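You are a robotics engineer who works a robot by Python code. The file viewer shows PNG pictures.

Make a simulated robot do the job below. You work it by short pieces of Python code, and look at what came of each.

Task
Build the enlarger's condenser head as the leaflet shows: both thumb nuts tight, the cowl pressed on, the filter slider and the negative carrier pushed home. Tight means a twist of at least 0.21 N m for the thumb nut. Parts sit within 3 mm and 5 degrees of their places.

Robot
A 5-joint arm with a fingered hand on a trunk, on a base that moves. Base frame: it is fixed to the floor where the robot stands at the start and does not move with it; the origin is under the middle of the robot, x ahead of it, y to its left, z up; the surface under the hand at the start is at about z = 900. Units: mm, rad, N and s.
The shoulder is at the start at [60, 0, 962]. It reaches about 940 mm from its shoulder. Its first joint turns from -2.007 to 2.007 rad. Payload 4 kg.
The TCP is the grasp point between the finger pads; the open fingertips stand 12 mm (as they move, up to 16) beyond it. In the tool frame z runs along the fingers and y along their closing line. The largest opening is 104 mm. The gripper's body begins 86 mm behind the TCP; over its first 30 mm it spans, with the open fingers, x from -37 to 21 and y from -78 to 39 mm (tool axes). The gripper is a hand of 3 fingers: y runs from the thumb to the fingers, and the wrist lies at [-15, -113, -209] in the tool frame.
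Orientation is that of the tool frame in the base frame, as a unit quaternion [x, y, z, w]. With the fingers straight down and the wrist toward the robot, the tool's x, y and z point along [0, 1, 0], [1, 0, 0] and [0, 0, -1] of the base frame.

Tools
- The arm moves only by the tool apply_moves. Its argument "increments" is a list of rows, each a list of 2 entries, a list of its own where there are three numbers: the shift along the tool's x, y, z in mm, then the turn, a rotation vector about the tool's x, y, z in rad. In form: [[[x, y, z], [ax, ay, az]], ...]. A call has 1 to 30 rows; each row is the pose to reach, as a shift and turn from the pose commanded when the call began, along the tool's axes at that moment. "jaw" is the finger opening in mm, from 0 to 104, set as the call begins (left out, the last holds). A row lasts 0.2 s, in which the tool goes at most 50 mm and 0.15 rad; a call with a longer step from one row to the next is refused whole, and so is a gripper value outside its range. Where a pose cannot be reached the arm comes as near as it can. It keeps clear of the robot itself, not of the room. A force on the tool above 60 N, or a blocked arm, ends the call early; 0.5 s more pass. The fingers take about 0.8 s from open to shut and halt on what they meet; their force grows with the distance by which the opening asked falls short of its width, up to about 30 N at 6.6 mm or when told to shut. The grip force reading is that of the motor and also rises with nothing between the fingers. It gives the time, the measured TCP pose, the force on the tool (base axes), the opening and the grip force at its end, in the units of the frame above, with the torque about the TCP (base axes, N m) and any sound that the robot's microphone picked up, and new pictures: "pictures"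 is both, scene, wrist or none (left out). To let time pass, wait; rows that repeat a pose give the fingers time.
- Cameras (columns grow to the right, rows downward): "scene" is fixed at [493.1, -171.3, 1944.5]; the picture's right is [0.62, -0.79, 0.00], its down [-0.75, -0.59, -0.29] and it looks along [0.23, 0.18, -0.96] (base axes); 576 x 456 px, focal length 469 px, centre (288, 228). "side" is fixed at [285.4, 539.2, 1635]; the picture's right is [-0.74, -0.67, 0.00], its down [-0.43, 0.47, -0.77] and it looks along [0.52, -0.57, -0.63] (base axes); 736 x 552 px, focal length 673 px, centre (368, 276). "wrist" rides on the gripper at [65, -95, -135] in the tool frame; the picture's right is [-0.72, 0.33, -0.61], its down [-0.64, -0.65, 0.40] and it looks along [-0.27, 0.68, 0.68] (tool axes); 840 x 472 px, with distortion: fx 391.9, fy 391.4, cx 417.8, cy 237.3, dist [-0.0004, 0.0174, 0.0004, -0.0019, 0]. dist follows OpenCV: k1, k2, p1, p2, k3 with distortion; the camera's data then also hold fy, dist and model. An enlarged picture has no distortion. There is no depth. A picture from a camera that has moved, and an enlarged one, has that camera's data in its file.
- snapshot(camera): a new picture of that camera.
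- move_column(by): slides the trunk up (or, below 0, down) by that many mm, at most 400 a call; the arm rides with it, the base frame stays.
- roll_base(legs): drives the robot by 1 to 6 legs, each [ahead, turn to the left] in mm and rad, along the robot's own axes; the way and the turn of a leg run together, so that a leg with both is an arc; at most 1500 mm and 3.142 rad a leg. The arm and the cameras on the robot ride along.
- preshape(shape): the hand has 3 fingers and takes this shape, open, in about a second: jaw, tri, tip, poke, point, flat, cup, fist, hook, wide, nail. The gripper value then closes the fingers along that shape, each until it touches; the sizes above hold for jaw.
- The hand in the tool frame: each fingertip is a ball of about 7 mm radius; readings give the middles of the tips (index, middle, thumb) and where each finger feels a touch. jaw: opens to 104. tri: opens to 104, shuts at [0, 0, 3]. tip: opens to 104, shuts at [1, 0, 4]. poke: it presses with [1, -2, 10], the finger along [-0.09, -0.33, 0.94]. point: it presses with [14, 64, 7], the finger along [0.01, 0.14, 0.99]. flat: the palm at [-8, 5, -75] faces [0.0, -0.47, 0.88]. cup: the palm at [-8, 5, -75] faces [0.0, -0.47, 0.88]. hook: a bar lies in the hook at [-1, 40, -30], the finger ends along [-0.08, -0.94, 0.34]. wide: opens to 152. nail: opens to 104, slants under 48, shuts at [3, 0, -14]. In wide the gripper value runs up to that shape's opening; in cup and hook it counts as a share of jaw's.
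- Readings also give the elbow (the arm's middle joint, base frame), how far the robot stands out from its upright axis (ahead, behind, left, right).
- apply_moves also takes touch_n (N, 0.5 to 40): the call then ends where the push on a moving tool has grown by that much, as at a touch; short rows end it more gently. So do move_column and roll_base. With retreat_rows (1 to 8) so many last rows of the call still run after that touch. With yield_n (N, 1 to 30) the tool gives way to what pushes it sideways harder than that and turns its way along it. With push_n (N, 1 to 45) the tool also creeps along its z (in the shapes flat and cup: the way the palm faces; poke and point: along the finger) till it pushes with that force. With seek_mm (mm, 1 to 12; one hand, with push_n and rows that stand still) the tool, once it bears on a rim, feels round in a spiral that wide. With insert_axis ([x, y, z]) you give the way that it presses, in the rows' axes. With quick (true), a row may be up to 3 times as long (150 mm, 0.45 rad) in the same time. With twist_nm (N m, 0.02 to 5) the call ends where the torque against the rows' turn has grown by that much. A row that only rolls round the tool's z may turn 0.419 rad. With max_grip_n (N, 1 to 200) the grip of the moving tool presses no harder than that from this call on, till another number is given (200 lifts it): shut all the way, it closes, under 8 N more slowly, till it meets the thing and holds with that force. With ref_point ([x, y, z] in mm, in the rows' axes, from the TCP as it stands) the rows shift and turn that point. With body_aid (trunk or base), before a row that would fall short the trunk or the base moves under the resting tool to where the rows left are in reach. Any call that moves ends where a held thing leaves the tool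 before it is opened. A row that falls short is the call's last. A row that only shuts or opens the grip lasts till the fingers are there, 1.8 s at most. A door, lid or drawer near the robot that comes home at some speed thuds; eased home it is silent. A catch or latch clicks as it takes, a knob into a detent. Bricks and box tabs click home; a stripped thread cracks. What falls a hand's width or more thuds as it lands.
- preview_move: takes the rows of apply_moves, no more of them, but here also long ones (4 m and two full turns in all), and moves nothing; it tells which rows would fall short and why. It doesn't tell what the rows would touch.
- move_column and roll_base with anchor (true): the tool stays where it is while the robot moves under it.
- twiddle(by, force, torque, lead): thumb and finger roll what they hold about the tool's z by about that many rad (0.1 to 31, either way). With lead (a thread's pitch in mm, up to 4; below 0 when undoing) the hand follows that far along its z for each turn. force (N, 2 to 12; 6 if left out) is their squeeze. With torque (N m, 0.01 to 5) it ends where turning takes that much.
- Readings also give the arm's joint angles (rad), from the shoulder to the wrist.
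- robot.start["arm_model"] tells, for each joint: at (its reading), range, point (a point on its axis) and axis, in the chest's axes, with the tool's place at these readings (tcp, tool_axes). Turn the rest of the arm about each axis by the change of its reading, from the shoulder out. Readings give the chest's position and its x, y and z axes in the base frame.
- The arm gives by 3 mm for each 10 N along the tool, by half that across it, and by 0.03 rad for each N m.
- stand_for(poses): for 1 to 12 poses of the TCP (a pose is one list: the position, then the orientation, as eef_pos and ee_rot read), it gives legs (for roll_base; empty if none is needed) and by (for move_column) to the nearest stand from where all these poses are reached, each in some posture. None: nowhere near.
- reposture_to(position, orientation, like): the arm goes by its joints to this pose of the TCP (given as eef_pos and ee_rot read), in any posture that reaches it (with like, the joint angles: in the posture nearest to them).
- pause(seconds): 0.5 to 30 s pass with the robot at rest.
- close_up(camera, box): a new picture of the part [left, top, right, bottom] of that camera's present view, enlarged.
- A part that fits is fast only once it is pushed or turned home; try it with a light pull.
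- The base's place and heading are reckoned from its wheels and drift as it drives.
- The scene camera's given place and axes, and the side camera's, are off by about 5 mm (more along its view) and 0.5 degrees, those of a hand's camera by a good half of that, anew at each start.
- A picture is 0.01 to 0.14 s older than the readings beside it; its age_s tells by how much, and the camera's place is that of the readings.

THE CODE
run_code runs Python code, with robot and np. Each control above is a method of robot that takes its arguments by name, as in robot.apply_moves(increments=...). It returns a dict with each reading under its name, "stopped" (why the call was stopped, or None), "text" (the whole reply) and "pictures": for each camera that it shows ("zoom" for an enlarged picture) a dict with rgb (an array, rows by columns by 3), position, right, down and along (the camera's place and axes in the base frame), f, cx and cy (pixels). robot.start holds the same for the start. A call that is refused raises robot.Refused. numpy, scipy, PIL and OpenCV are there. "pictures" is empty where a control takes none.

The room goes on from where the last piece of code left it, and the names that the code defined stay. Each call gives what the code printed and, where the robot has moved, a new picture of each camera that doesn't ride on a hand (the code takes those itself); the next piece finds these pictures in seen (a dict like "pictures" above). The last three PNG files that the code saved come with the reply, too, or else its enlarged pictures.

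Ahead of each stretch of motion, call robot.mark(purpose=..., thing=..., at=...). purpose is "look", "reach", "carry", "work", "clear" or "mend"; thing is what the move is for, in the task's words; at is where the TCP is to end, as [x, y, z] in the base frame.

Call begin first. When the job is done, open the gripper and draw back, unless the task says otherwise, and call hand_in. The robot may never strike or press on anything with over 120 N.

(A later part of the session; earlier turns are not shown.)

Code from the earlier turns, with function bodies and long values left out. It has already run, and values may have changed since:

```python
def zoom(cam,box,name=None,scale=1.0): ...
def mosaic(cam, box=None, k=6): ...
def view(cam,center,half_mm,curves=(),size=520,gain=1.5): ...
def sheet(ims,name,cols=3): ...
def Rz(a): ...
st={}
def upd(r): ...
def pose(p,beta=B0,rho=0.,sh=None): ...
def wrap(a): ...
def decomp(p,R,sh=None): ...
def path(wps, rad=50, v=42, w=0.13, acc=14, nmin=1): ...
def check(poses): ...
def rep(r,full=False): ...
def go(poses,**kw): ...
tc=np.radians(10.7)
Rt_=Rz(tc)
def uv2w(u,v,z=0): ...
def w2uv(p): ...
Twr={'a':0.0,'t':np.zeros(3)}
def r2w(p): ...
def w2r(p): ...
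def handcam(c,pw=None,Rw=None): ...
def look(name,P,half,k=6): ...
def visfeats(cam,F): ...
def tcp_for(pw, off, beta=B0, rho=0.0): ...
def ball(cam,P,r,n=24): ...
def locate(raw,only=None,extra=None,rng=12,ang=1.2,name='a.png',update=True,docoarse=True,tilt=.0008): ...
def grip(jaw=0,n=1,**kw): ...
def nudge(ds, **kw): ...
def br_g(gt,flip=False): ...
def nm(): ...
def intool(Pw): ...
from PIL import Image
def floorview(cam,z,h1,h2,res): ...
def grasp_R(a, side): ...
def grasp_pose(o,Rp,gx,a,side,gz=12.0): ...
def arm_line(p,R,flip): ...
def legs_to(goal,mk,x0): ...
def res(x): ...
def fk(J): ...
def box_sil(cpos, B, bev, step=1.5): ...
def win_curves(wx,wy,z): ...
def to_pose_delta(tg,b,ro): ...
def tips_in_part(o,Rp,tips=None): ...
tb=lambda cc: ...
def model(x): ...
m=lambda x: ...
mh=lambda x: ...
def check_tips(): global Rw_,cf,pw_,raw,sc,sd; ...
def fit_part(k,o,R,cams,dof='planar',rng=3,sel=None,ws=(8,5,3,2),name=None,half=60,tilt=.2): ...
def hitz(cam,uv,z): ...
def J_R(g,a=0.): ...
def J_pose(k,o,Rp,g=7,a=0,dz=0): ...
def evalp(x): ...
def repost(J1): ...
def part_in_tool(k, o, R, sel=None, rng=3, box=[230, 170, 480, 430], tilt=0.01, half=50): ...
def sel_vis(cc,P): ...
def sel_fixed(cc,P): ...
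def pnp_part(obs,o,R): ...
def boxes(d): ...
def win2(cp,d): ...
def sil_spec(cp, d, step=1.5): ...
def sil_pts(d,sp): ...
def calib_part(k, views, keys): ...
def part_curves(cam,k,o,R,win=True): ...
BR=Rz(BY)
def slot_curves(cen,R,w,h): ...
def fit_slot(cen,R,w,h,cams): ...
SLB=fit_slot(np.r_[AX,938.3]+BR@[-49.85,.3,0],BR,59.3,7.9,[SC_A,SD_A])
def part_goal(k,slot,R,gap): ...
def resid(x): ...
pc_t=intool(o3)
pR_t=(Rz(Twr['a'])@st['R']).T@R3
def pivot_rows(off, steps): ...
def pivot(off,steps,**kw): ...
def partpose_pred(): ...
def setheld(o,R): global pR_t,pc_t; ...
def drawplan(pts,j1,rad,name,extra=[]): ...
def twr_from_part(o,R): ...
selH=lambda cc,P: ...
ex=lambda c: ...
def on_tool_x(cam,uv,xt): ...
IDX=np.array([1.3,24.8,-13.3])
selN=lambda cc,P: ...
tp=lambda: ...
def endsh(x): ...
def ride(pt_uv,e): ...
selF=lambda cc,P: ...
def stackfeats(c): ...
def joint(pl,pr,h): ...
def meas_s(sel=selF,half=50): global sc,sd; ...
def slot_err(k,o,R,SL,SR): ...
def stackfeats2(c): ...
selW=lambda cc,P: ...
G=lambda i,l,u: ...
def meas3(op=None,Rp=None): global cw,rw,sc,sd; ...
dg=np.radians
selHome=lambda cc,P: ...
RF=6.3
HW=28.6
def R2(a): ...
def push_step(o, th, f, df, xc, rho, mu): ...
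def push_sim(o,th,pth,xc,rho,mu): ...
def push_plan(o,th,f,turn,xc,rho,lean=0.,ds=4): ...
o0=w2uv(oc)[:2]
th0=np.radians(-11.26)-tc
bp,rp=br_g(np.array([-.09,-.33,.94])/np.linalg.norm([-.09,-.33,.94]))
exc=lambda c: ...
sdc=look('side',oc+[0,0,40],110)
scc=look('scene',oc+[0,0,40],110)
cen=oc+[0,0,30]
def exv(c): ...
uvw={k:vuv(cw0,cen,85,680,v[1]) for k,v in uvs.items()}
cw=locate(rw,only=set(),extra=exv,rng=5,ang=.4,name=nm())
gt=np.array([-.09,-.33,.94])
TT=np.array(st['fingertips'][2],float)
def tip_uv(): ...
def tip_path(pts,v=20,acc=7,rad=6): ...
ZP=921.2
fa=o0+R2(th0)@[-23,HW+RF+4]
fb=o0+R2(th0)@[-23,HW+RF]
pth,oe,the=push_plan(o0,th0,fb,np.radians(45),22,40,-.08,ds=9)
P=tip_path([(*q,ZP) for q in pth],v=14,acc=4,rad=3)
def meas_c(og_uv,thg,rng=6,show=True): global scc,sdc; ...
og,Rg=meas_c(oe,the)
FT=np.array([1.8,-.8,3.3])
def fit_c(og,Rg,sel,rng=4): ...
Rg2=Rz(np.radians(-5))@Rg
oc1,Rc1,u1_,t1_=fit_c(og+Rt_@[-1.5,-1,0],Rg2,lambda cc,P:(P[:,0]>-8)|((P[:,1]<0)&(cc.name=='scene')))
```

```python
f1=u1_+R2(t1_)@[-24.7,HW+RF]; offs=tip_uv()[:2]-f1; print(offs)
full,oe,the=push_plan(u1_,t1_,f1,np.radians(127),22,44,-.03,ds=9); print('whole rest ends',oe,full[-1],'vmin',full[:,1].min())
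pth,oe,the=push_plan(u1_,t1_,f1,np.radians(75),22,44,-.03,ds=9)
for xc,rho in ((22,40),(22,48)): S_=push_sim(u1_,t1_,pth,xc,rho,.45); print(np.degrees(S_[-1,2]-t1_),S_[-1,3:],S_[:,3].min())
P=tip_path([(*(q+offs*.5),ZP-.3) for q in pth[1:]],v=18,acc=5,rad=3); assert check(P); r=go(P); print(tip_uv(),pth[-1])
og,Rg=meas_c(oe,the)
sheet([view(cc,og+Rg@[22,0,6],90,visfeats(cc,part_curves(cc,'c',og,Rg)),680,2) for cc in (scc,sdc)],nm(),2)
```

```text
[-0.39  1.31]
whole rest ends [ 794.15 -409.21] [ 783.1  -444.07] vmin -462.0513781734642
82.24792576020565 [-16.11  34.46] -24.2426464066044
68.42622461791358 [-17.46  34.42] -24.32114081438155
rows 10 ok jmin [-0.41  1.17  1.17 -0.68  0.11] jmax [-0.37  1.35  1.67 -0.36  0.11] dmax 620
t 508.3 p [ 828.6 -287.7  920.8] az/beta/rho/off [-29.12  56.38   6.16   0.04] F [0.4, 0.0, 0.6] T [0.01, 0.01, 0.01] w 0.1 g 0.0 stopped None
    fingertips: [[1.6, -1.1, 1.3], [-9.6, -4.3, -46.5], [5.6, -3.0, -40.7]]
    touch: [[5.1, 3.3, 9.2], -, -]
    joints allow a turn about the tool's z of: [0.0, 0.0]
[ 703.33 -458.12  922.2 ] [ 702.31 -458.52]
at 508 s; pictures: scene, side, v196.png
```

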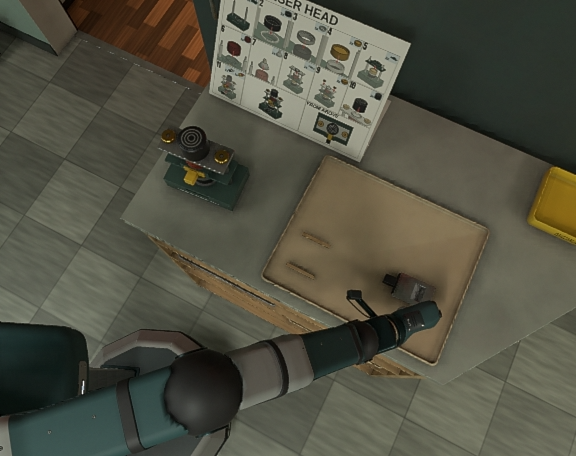

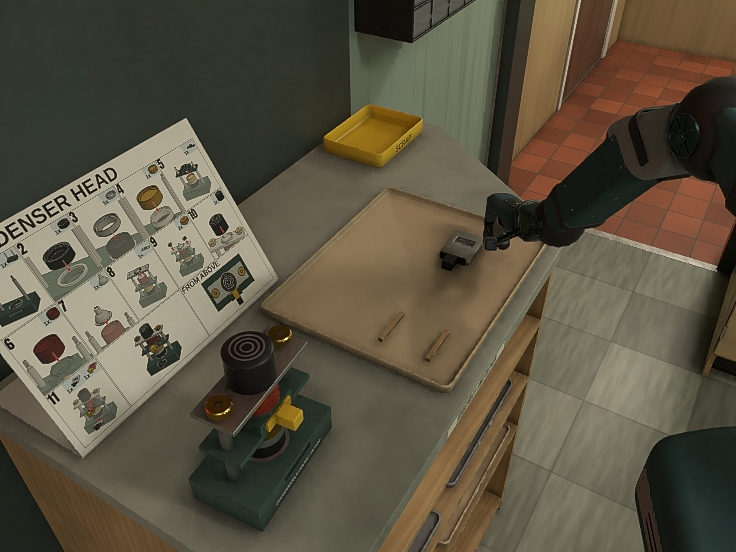

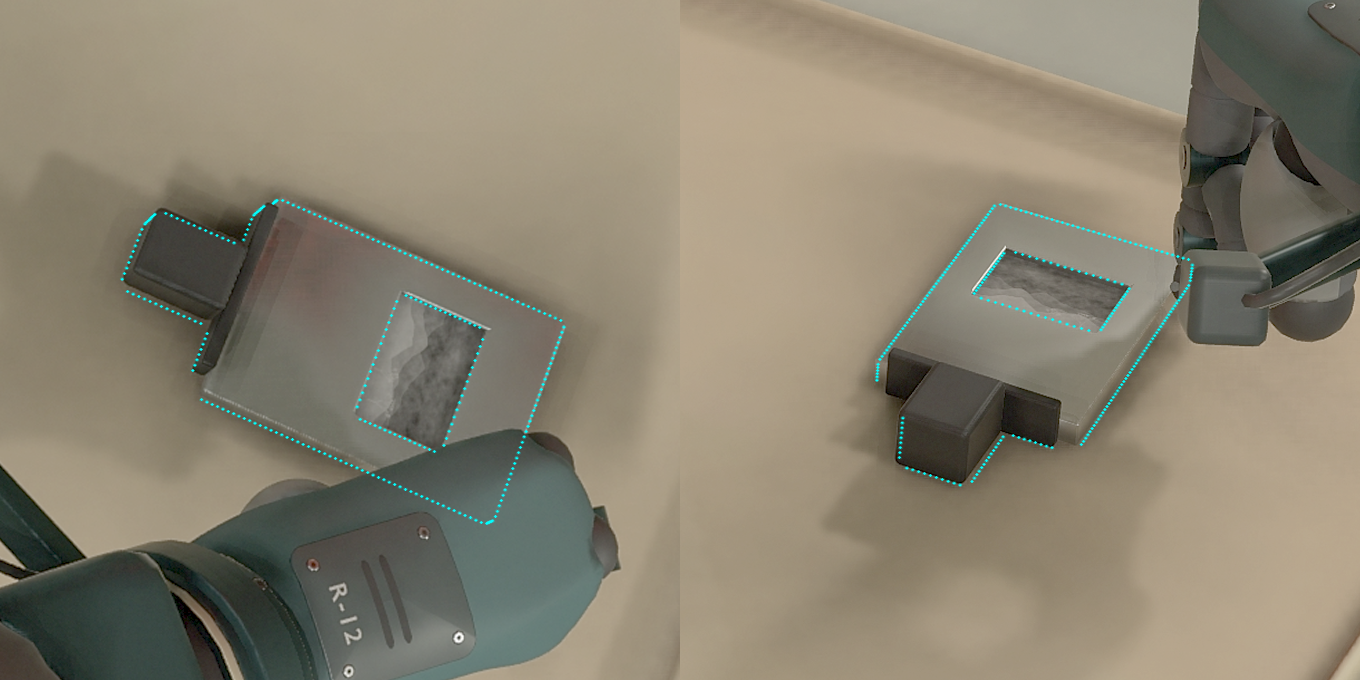

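```python
oc2,Rc2,u2_,t2_=fit_c(og,Rg,lambda cc,P:(P[:,0]>10)|(P[:,1]<15),rng=2)
IDN=np.array([1.7,20,-13.3])
p_in=tcp_for(SLB+BR@[-55,0,13],IDN,dg(48),0); az_in=decomp(p_in,pose(p_in,dg(48),0))[0]+dg(-4.83); dlt=dg(15.62)-az_in; print('needed yaw in the grip',np.degrees(dlt))
qf=R2(-t2_)@(tip_uv()[:2]-u2_); f2=u2_+R2(t2_)@[qf[0],HW+RF]; offs=tip_uv()[:2]-f2; print(offs)
turn=dg(50)
for i in range(4):
    pth,oe,the=push_plan(u2_,t2_,f2,turn,22,44.3,-.03,ds=7)
    pp=tcp_for(uv2w(*(oe+R2(the)@[46,0]),928),IDN,dg(48),0); azp=decomp(pp,pose(pp,dg(48),0))[0]+Twr['a']
    err=wrap(azp+dg(1.3)-(the+tc+np.pi)); turn+=err
print('turn',np.degrees(turn),oe,np.degrees(the))
P=tip_path([(*(q+offs*.7),ZP-.8) for q in pth[1:]],v=16,acc=4,rad=3); assert check(P); r=go(P); print(tip_uv(),pth[-1])
og,Rg=meas_c(oe,the)
sheet([view(cc,og+Rg@[22,0,6],90,visfeats(cc,part_curves(cc,'c',og,Rg)),680,2) for cc in (scc,sdc)],nm(),2)
```

```text
med res 0.33 px n 413 inl 0.94
part c [ 805.55 -295.81  911.07] yaw/pitch/roll [102.78  -0.01  -0.01]
uv [ 736.63 -440.23  911.07] turned 114.0 finger in part [-16.67  33.92] z 922.199324464169
needed yaw in the grip 2.4686543451447513
[0.98 0.04]
turn 52.31823945808872 [ 795.6  -409.65] 144.3663136354919
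rows 9 ok jmin [-0.47  1.36  0.77 -0.34  0.11] jmax [-0.39  1.52  1.14 -0.14  0.11] dmax 671
t 510.4 p [ 902.4 -253.   919.2] az/beta/rho/off [-24.39  56.18   6.49  -0.14] F [-0.7, -0.2, 0.6] T [-0.01, -0.03, 0.0] w 0.1 g 0.1 stopped None
    fingertips: [[2.4, 1.0, 3.5], [-9.6, -4.3, -46.5], [5.6, -3.0, -40.7]]
    touch: [[7.5, -1.2, 6.3], -, -]
    joints allow a turn about the tool's z of: [0.0, 0.0]
[ 783.51 -443.62  920.6 ] [ 784.21 -444.43]
at 510 s; pictures: scene, side, v197.png, v198.png
```

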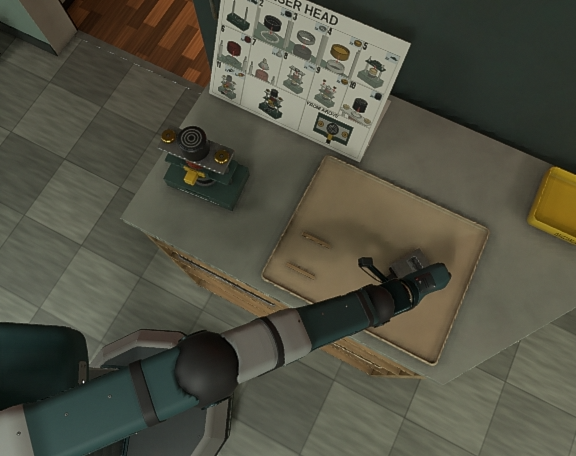

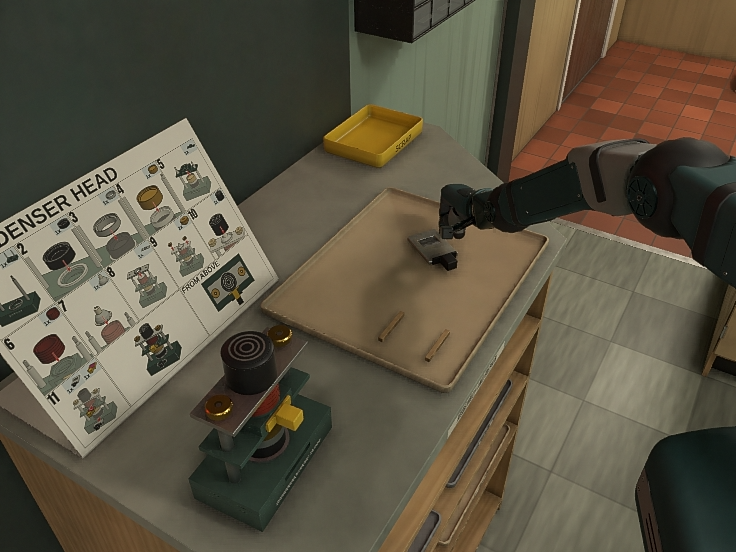

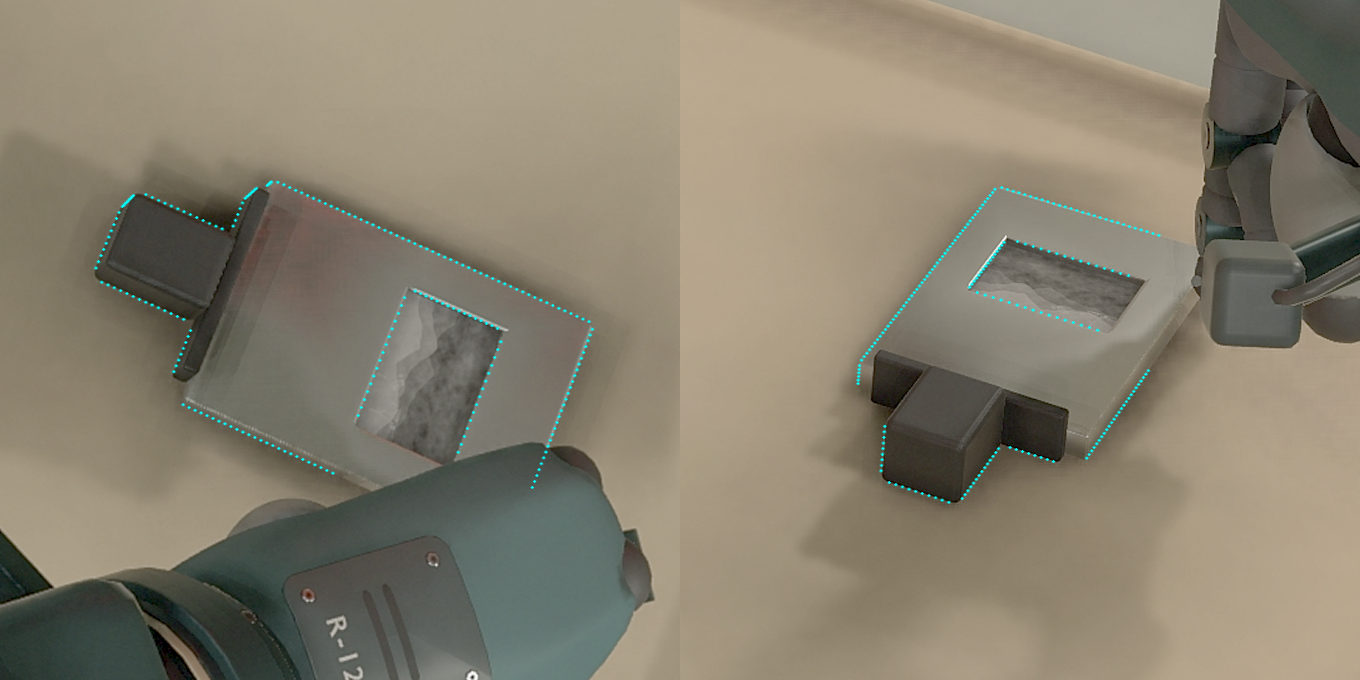

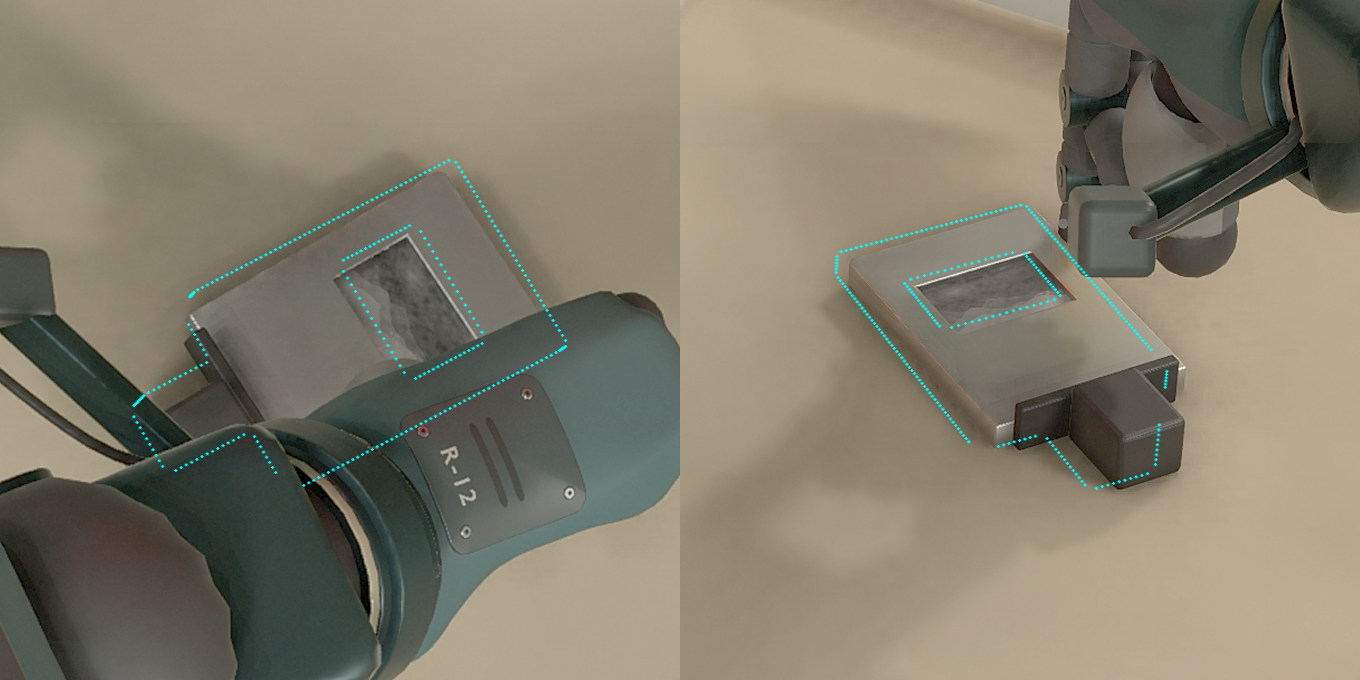

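```python
selP=lambda cc,P:((P[:,1]<-5)&(P[:,0]<50)) if cc.name=='scene' else ((P[:,1]<20)|(P[:,0]>45))
oc3,Rc3,u3_,t3_=fit_c(og+Rt_@[-3.5,-1,0],Rz(dg(2))@Rg,selP,rng=4)
pp=tcp_for(oc3+Rc3@[46,0,17],IDN,dg(48),0); azp=decomp(pp,pose(pp,dg(48),0))[0]+Twr['a']; print('nose minus arm az',np.degrees(wrap(t3_+tc+np.pi-azp)))
```

```text
med res 0.24 px n 297 inl 0.96
part c [ 853.98 -255.88  911.08] yaw/pitch/roll [157.57  -0.02  -0.  ]
uv [ 791.62 -409.99  911.08] turned 168.8 finger in part [-11.59  32.6 ] z 920.6042114412916
nose minus arm az 4.018167815022641
at 510 s; pictures: v199.png
```

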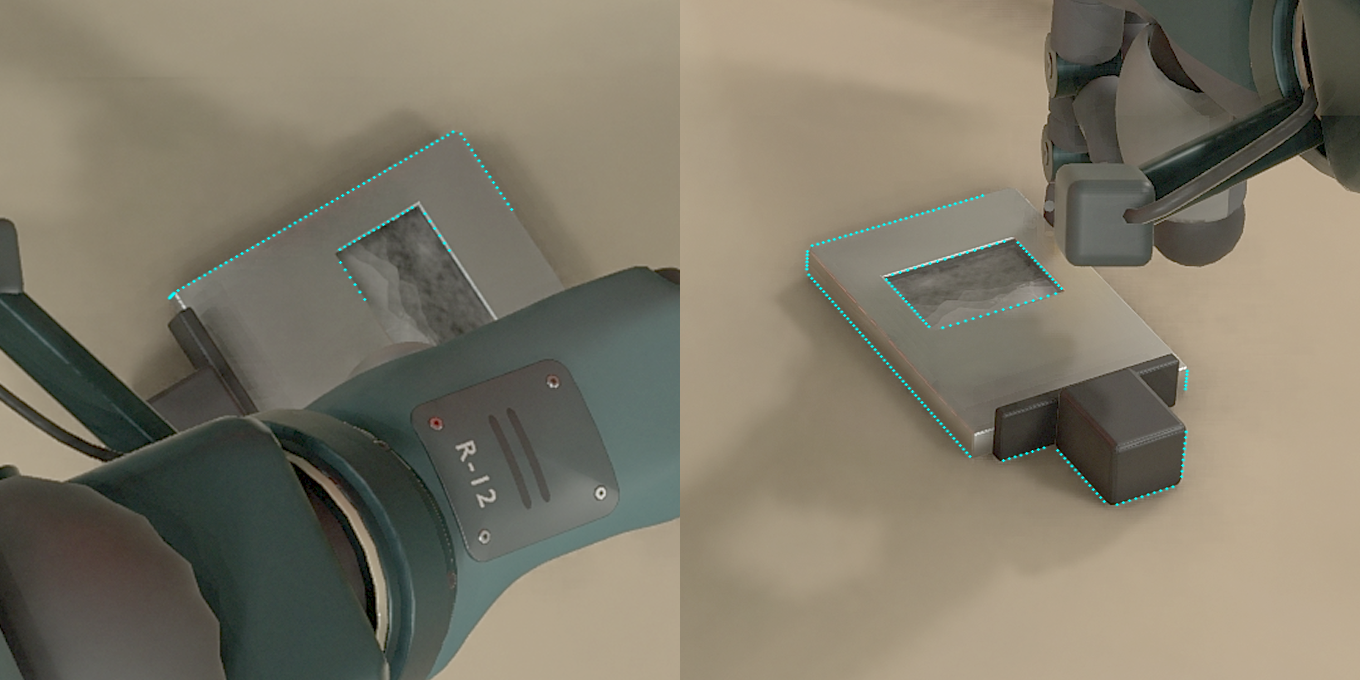

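```python
bN,rN=dg(47.5),dg(-3.2)
tg=tcp_for(oc3+Rc3@[42.0,0,17],IDX,bN,rN)
robot.mark(purpose='reach',thing='negative carrier',at=tg.round(1).tolist())
w1=st['p']+Rz(-Twr['a'])@(Rc3@[3,4,26])
P=path([np.r_[w1,bp,rp],np.r_[tg+[0,0,54],bN,rN]],rad=14,v=26,acc=8); assert check(P); r=go(P)
r=upd(robot.preshape(shape='nail')); rep(r)
rw=mosaic('wrist',[160,60,520,420],3)
def exv(c):
    out=[]
    for P in part_curves(c,'c',oc3,Rc3):
        Q=(P-oc3)@Rc3; k=(Q[:,1]<12)
        if k.sum()>3: out.append(P[k])
    return out
cw=locate(rw,only=set(),extra=exv,rng=5,ang=.6,name=nm()); print(tips_in_part(oc3,Rc3))
```

```text
rows 7 ok jmin [-0.51  1.19  0.81 -0.17 -0.06] jmax [-0.46  1.49  1.27 -0.14  0.11] dmax 667
t 512.2 p [ 840.3 -197.   958.7] az/beta/rho/off [-21.96  48.04  -3.45   0.01] F [-0.4, -0.1, 0.3] T [-0.04, 0.02, 0.01] w 0.1 g 0.0 stopped None
    fingertips: [[1.3, -0.3, 2.7], [-9.6, -4.3, -46.5], [5.6, -3.0, -40.7]]
    joints allow a turn about the tool's z of: [0.0, 0.0]
t 513.1 p [ 840.6 -197.1  958.6] az/beta/rho/off [-21.98  47.84  -3.33   0.07] F [0.3, 0.5, -0.3] T [-0.01, 0.02, -0.01] w 95.7 g 0.1 stopped None
    fingertips: [[-0.4, 55.8, 3.2], [-9.6, -4.3, -46.5], [0.2, -56.7, 2.4]]
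  coarse score 5.81 (median 3.33) a 0.00 d 1.0 -1.0 -2.0
  med res 0.39 px n 168 inl 0.83
  tool in world [ 793.77 -231.2   964.07] minus predicted [0.3  0.42 0.86] rot world/robot deg [ 0.02  0.04 -4.35]
[[  9.7    1.8   60.3 ]
 [ 78.24   7.49  98.19]
 [120.32  -1.05  39.97]]
at 513 s; pictures: scene, side, v200.png
```

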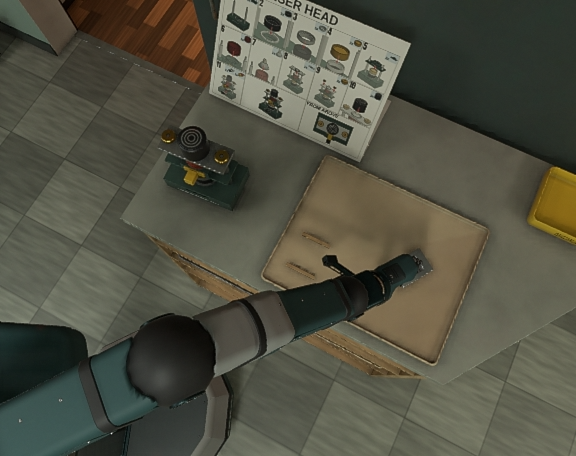

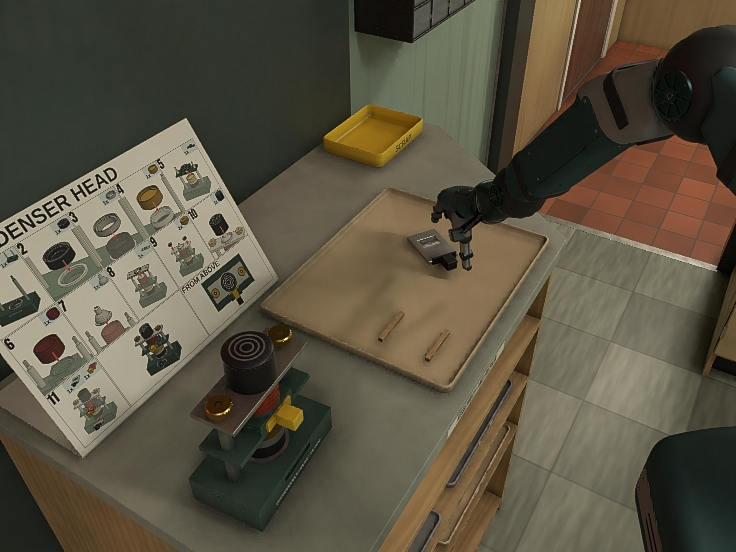

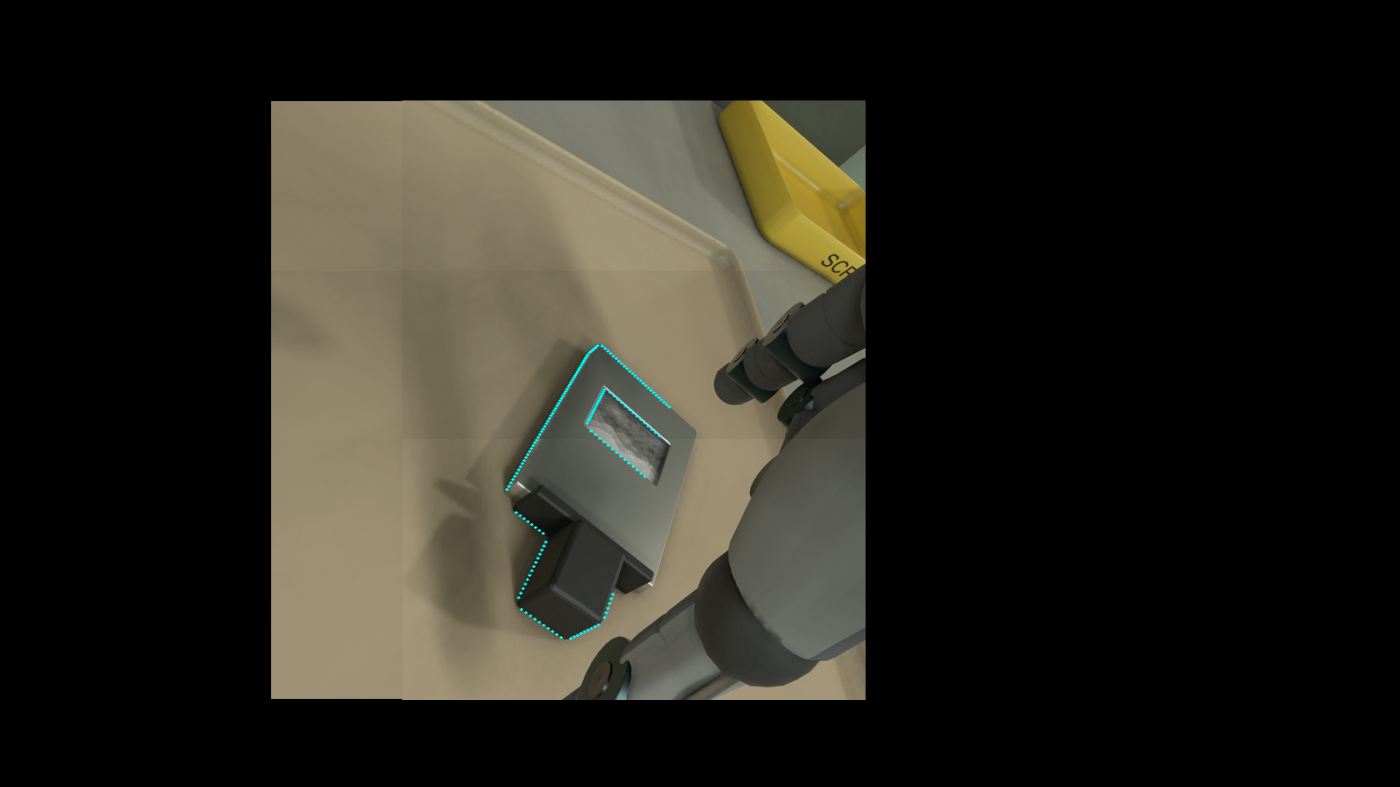

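```python
bN=dg(46.5)
tg=tcp_for(oc3+Rc3@[41.5,0.6,16+6],IDX,bN,rN); d=to_pose_delta(tg,bN,rN); print(d)
r=nudge([d*np.array([min(1,2*f),min(1,2*f),f,min(1,2*f),min(1,2*f)]) for f in (.03,.1,.2,.33,.5,.68,.85,.96,1)],jaw=36)
cen=oc3+Rc3@[60,0,14]
sdc=look('side',cen,70); rw=mosaic('wrist',[200,120,520,400],3)
def exv(c):
    out=[]
    for P in part_curves(c,'c',oc3,Rc3):
        Q=(P-oc3)@Rc3; k=(Q[:,1]<-6)|((Q[:,0]<15)&(Q[:,1]<2))
        if k.sum()>3: out.append(P[k])
    return out
cw=locate(rw,only=set(),extra=exv,rng=3,ang=.4,name=None); print(tips_in_part(oc3,Rc3))
Tw=[r2w(st['p']+st['R']@np.array(t,float)) for t in st['fingertips']]
sheet([view(cc,cen,48,[ball(cc,q,6.5) for q in Tw[::2]]+visfeats(cc,part_curves(cc,'c',oc3,Rc3)),700,2.2) for cc in (sdc,cw)],nm(),2)
```

```text
[  0.49  -2.08 -48.1   -0.02   0.  ]
t 515.3 p [ 841.1 -198.7  909.6] az/beta/rho/off [-22.05  46.41  -3.    -0.07] F [0.1, 1.0, -0.7] T [-0.03, 0.0, -0.04] w 36.0 g 0.0 stopped None
    fingertips: [[2.2, 24.9, -14.1], [-9.6, -4.3, -46.5], [1.2, -25.6, -15.5]]
    joints allow a turn about the tool's z of: [0.0, 0.0]
  coarse score 5.79 (median 3.51) a -0.40 d 0.0 1.0 0.0
  med res 0.35 px n 128 inl 0.89
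  tool in world [ 794.72 -234.01  915.04] minus predicted [ 0.57 -1.17 -0.03] rot world/robot deg [ 0.    0.01 -4.36]
[[40.76  0.25 21.81]
 [75.2   9.82 49.45]
 [90.83 -0.19 14.99]]
at 515 s; pictures: scene, side, v201.png
```

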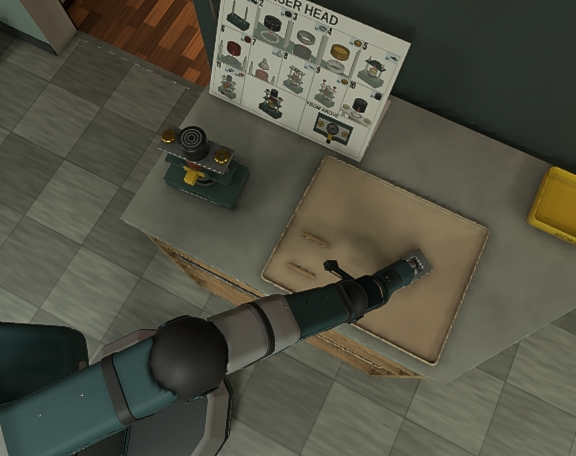

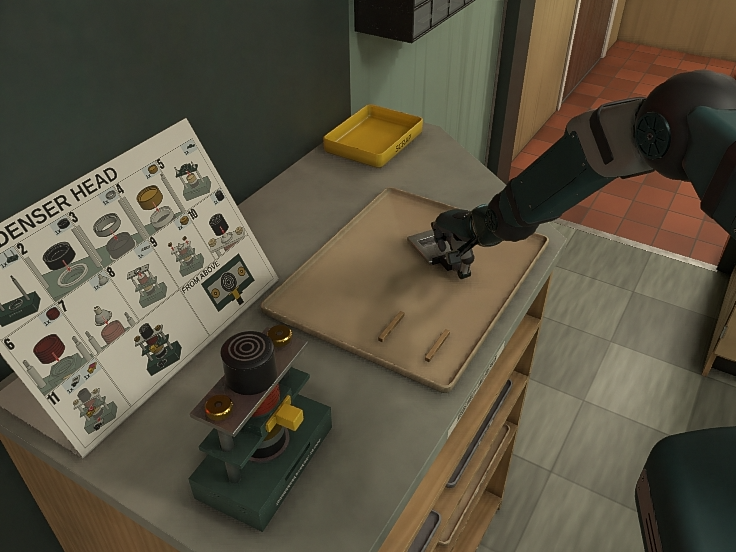

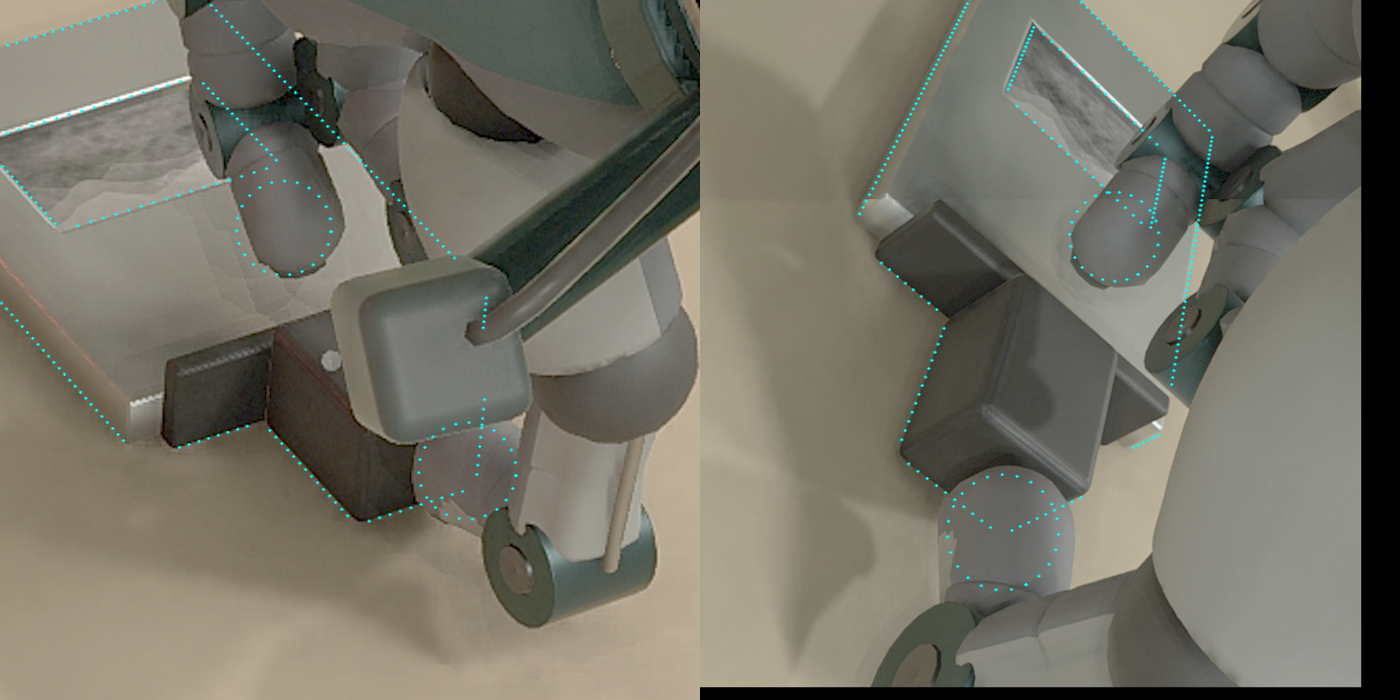

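```python
e=Rc3@[.4,-.4,0]
r=nudge([e+[0,0,-2],e+[0,0,-4],e+[0,0,-5.5],e+[0,0,-6.7],e+[0,0,-7.7],e+[0,0,-8.7]],touch_n=1.5)
print(tips_in_part(oc3,Rc3))
r=grip(0,4,max_grip_n=11)
print(tips_in_part(oc3,Rc3))
setheld(oc3,Rc3); Wa=zoom('wrist',[300,180,500,360])['rgb'].copy()
if 23<st['gripper_width']<30:
    robot.mark(purpose='carry',thing='negative carrier',at=w2r(SLB+BR@[-45,0,-4]).round(1).tolist())
    r=nudge([[0,0,3],[0,0,7],[0,0,11],[0,0,13]])
op,Rp=partpose_pred()
scc=look('scene',op+Rp@[22,0,6],100); sdc=look('side',op+Rp@[22,0,6],100)
selC=lambda cc,P:((P[:,1]<-18)&(P[:,0]<30)|(P[:,0]<-28)&(P[:,1]<-5)) if cc.name=='scene' else ((P[:,1]<-5)|(P[:,0]<-5))
oc4,Rc4=fit_part('c',op,Rp,[scc,sdc],dof='free',rng=3,sel=selC,tilt=.6,half=80)
print(tips_in_part(oc4,Rc4)); setheld(oc4,Rc4)
Wb=zoom('wrist',[300,180,500,360])['rgb'].copy(); Image.fromarray(np.hstack([Wa,Wb])).save(nm())
```

```text
t 517.3 p [ 842.1 -197.5  903.5] az/beta/rho/off [-21.95  46.48  -2.92  -0.02] F [-0.9, 0.4, 1.8] T [-0.01, -0.04, 0.0] w 36.7 g 0.1 stopped stopped in row 6: the force on the tool changed by as much as was asked; the commanded pose now lies on the row's line, as far along as the tool got
    fingertips: [[2.2, 24.9, -14.1], [-9.6, -4.3, -46.5], [1.2, -25.6, -15.5]]
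    touch: [[4.7, 22.2, -6.2], -, -]
    joints allow a turn about the tool's z of: [0.0, 0.0]
    stopped in row 6: the force on the tool changed by as much as was asked; the commanded pose now lies on the row's line, as far along as the tool got
[[40.21 -1.2  15.74]
 [74.67  8.46 43.32]
 [90.27 -1.59  8.86]]
t 519.0 p [ 841.  -197.6  904.5] az/beta/rho/off [-21.95  46.41  -2.94  -0.14] F [1.5, -0.2, 3.1] T [0.05, 0.03, 0.01] w 26.3 g 10.9 stopped None
    mean force: [0.57, -0.29, 2.28]
    fingertips: [[2.1, 20.4, -14.4], [-9.3, -2.9, -55.3], [1.5, -21.8, -14.7]]
    touch: [[2.5, 14.6, -11.9], -, [-0.8, -15.9, -7.9]]
    joints allow a turn about the tool's z of: [0.0, 0.0]
[[45.69 -0.8  16.27]
 [75.67  8.16 53.24]
 [87.38 -1.36  9.71]]
pc_t [ 3.49 62.83  9.06] level at [46.43 -3.07]
t 520.3 p [ 841.6 -199.9  916.2] az/beta/rho/off [-22.15  46.41  -3.07   0.  ] F [-0.7, 0.5, -0.9] T [-0.01, 0.05, -0.03] w 25.3 g 11.2 stopped None
    fingertips: [[2.1, 20.4, -14.4], [-9.2, -2.2, -59.0], [1.5, -21.8, -14.7]]
    touch: [[0.9, 15.2, -12.0], -, [-1.7, -16.0, -8.1]]
    joints allow a turn about the tool's z of: [0.0, 0.0]
  med res 0.34 px n 230 inl 0.95
part c [ 852.28 -256.61  922.1 ] yaw/pitch/roll [157.18   0.05   0.98]
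[[43.09  0.47 17.  ]
 [72.87 10.08 57.6 ]
 [84.79  0.08 10.5 ]]
pc_t [ 4.11 60.16  9.29] level at [46.3  -1.72]
at 520 s; pictures: scene, side, v202.png, v203.png
```

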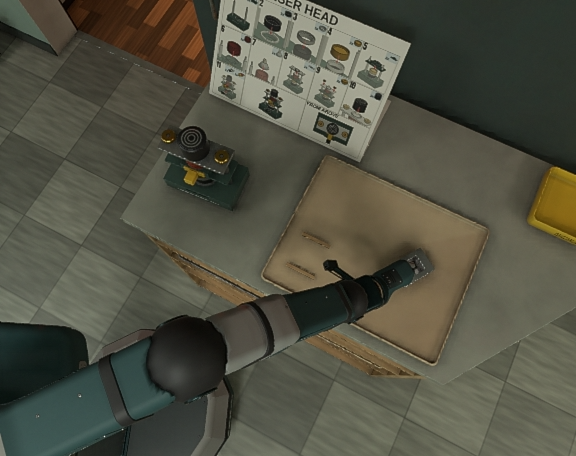

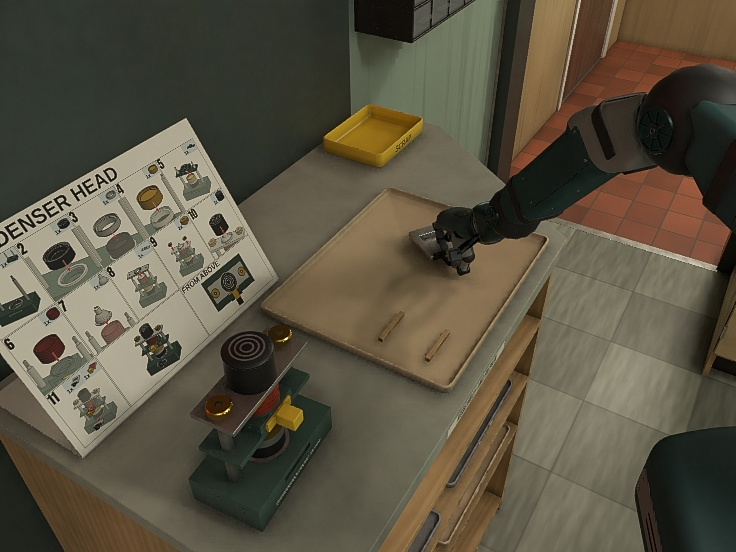

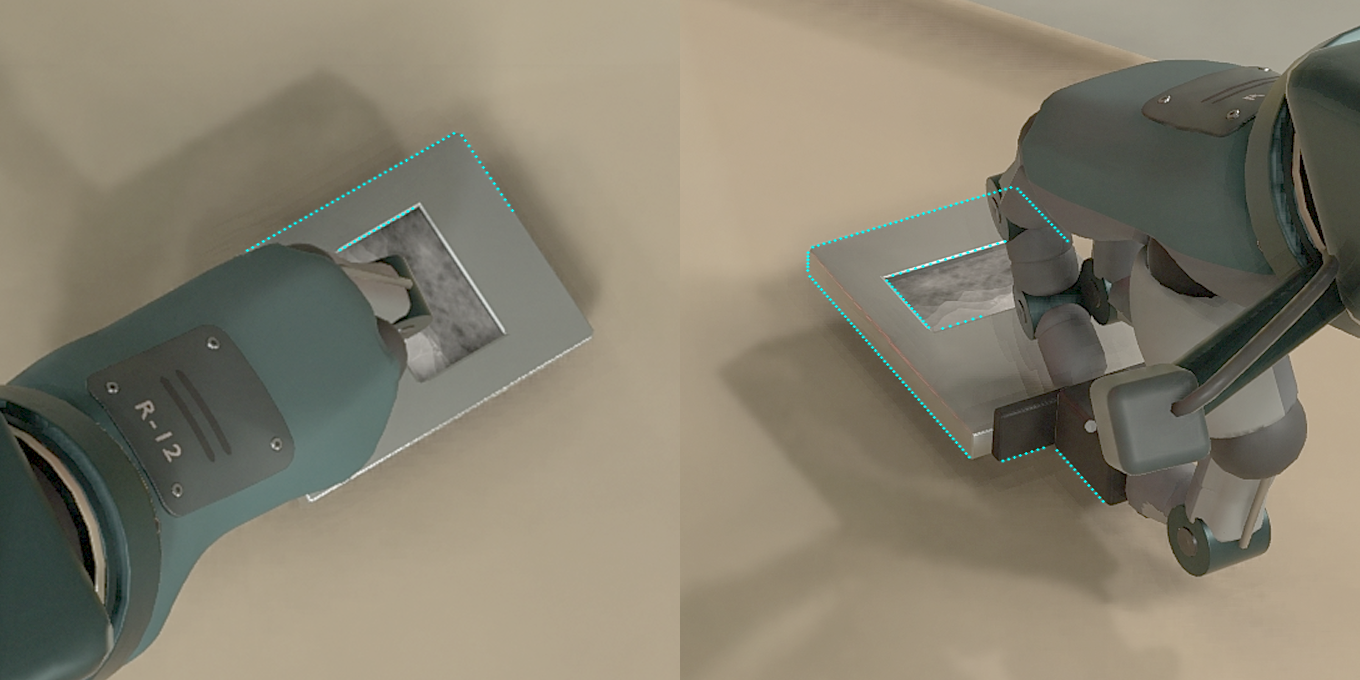

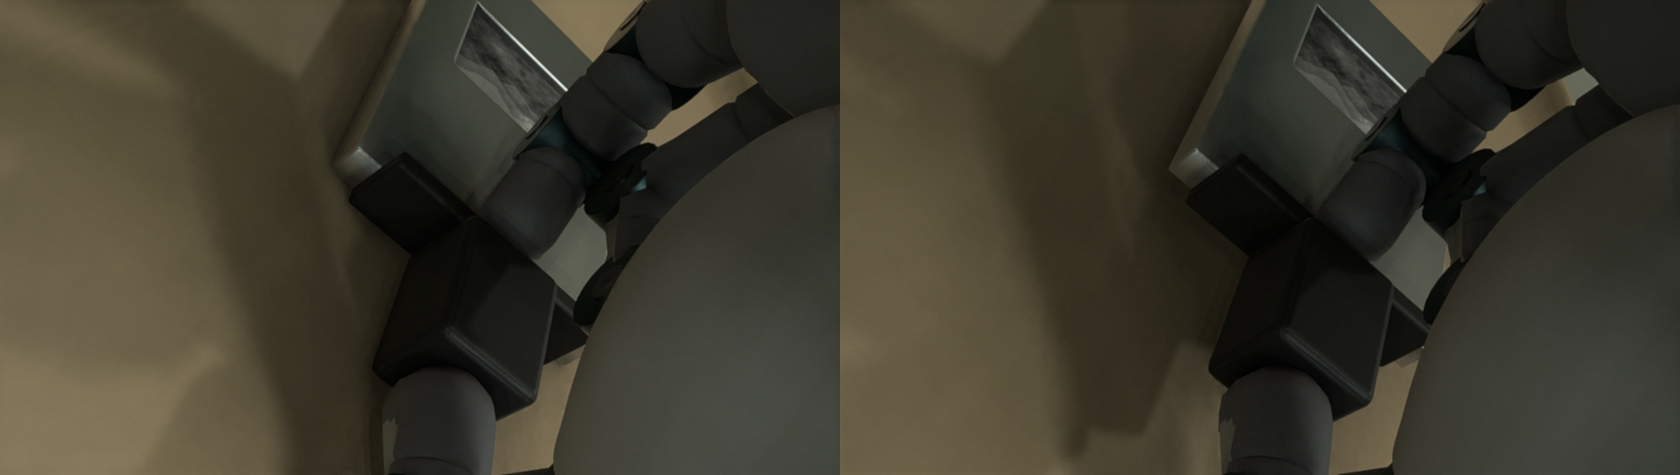

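```python
b_c,ro_c=br_g(pR_t@[0,0,-1.]); print(np.degrees([b_c,ro_c]))
og,Rg_=part_goal('c',SLB,BR,13); print(w2uv(og))
wp=[uv2w(786,-404,938),uv2w(715,-290,943),uv2w(664,-110,941),uv2w(658,40,937),og+[0,0,.8]]
P=path([np.r_[tcp_for(q,pc_t,b_c,ro_c),b_c,ro_c] for q in wp],rad=60,v=32,acc=6); assert check(P)
for q,R_ in P:
    Rt=Rz(Twr['a'])@R_; o_=r2w(q)+Rt@pc_t; n_=w2uv(o_+Rt@pR_t@[-30.6,-28.7,0])
    if n_[1]>-20: assert n_[0]<704,n_
r=go(P)
op,Rp=partpose_pred()
sc=look('scene',op+[15,5,10],110); sd=look('side',op+[15,5,10],110); rw=mosaic('wrist',[160,40,520,400],4); cw=handcam(rw)
sheet([view(cc,op+Rp@[5,0,6],85,visfeats(cc,part_curves(cc,'c',op,Rp)+slot_curves(SLB,BR,59.3,8.3)),680,2.2) for cc in (sc,sd,cw)],nm(),2)
```

```text
[46.3  -1.72]
[668.35  97.4  934.11]
rows 21 ok jmin [-1.2   0.93  1.2  -0.88 -0.05] jmax [-0.51  1.28  2.28 -0.15 -0.03] dmax 614
t 524.8 p [591.5 218.5 927.8] az/beta/rho/off [17.96 46.26 -1.85  0.02] F [0.0, 0.0, -0.8] T [-0.01, 0.03, 0.04] w 25.1 g 10.9 stopped None
    fingertips: [[2.1, 20.4, -14.4], [-9.2, -2.2, -59.0], [1.5, -21.8, -14.7]]
    touch: [[0.2, 15.2, -10.9], -, [-1.1, -16.1, -8.3]]
    joints allow a turn about the tool's z of: [0.0, 0.0]
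at 525 s; pictures: scene, side, v204.png
```

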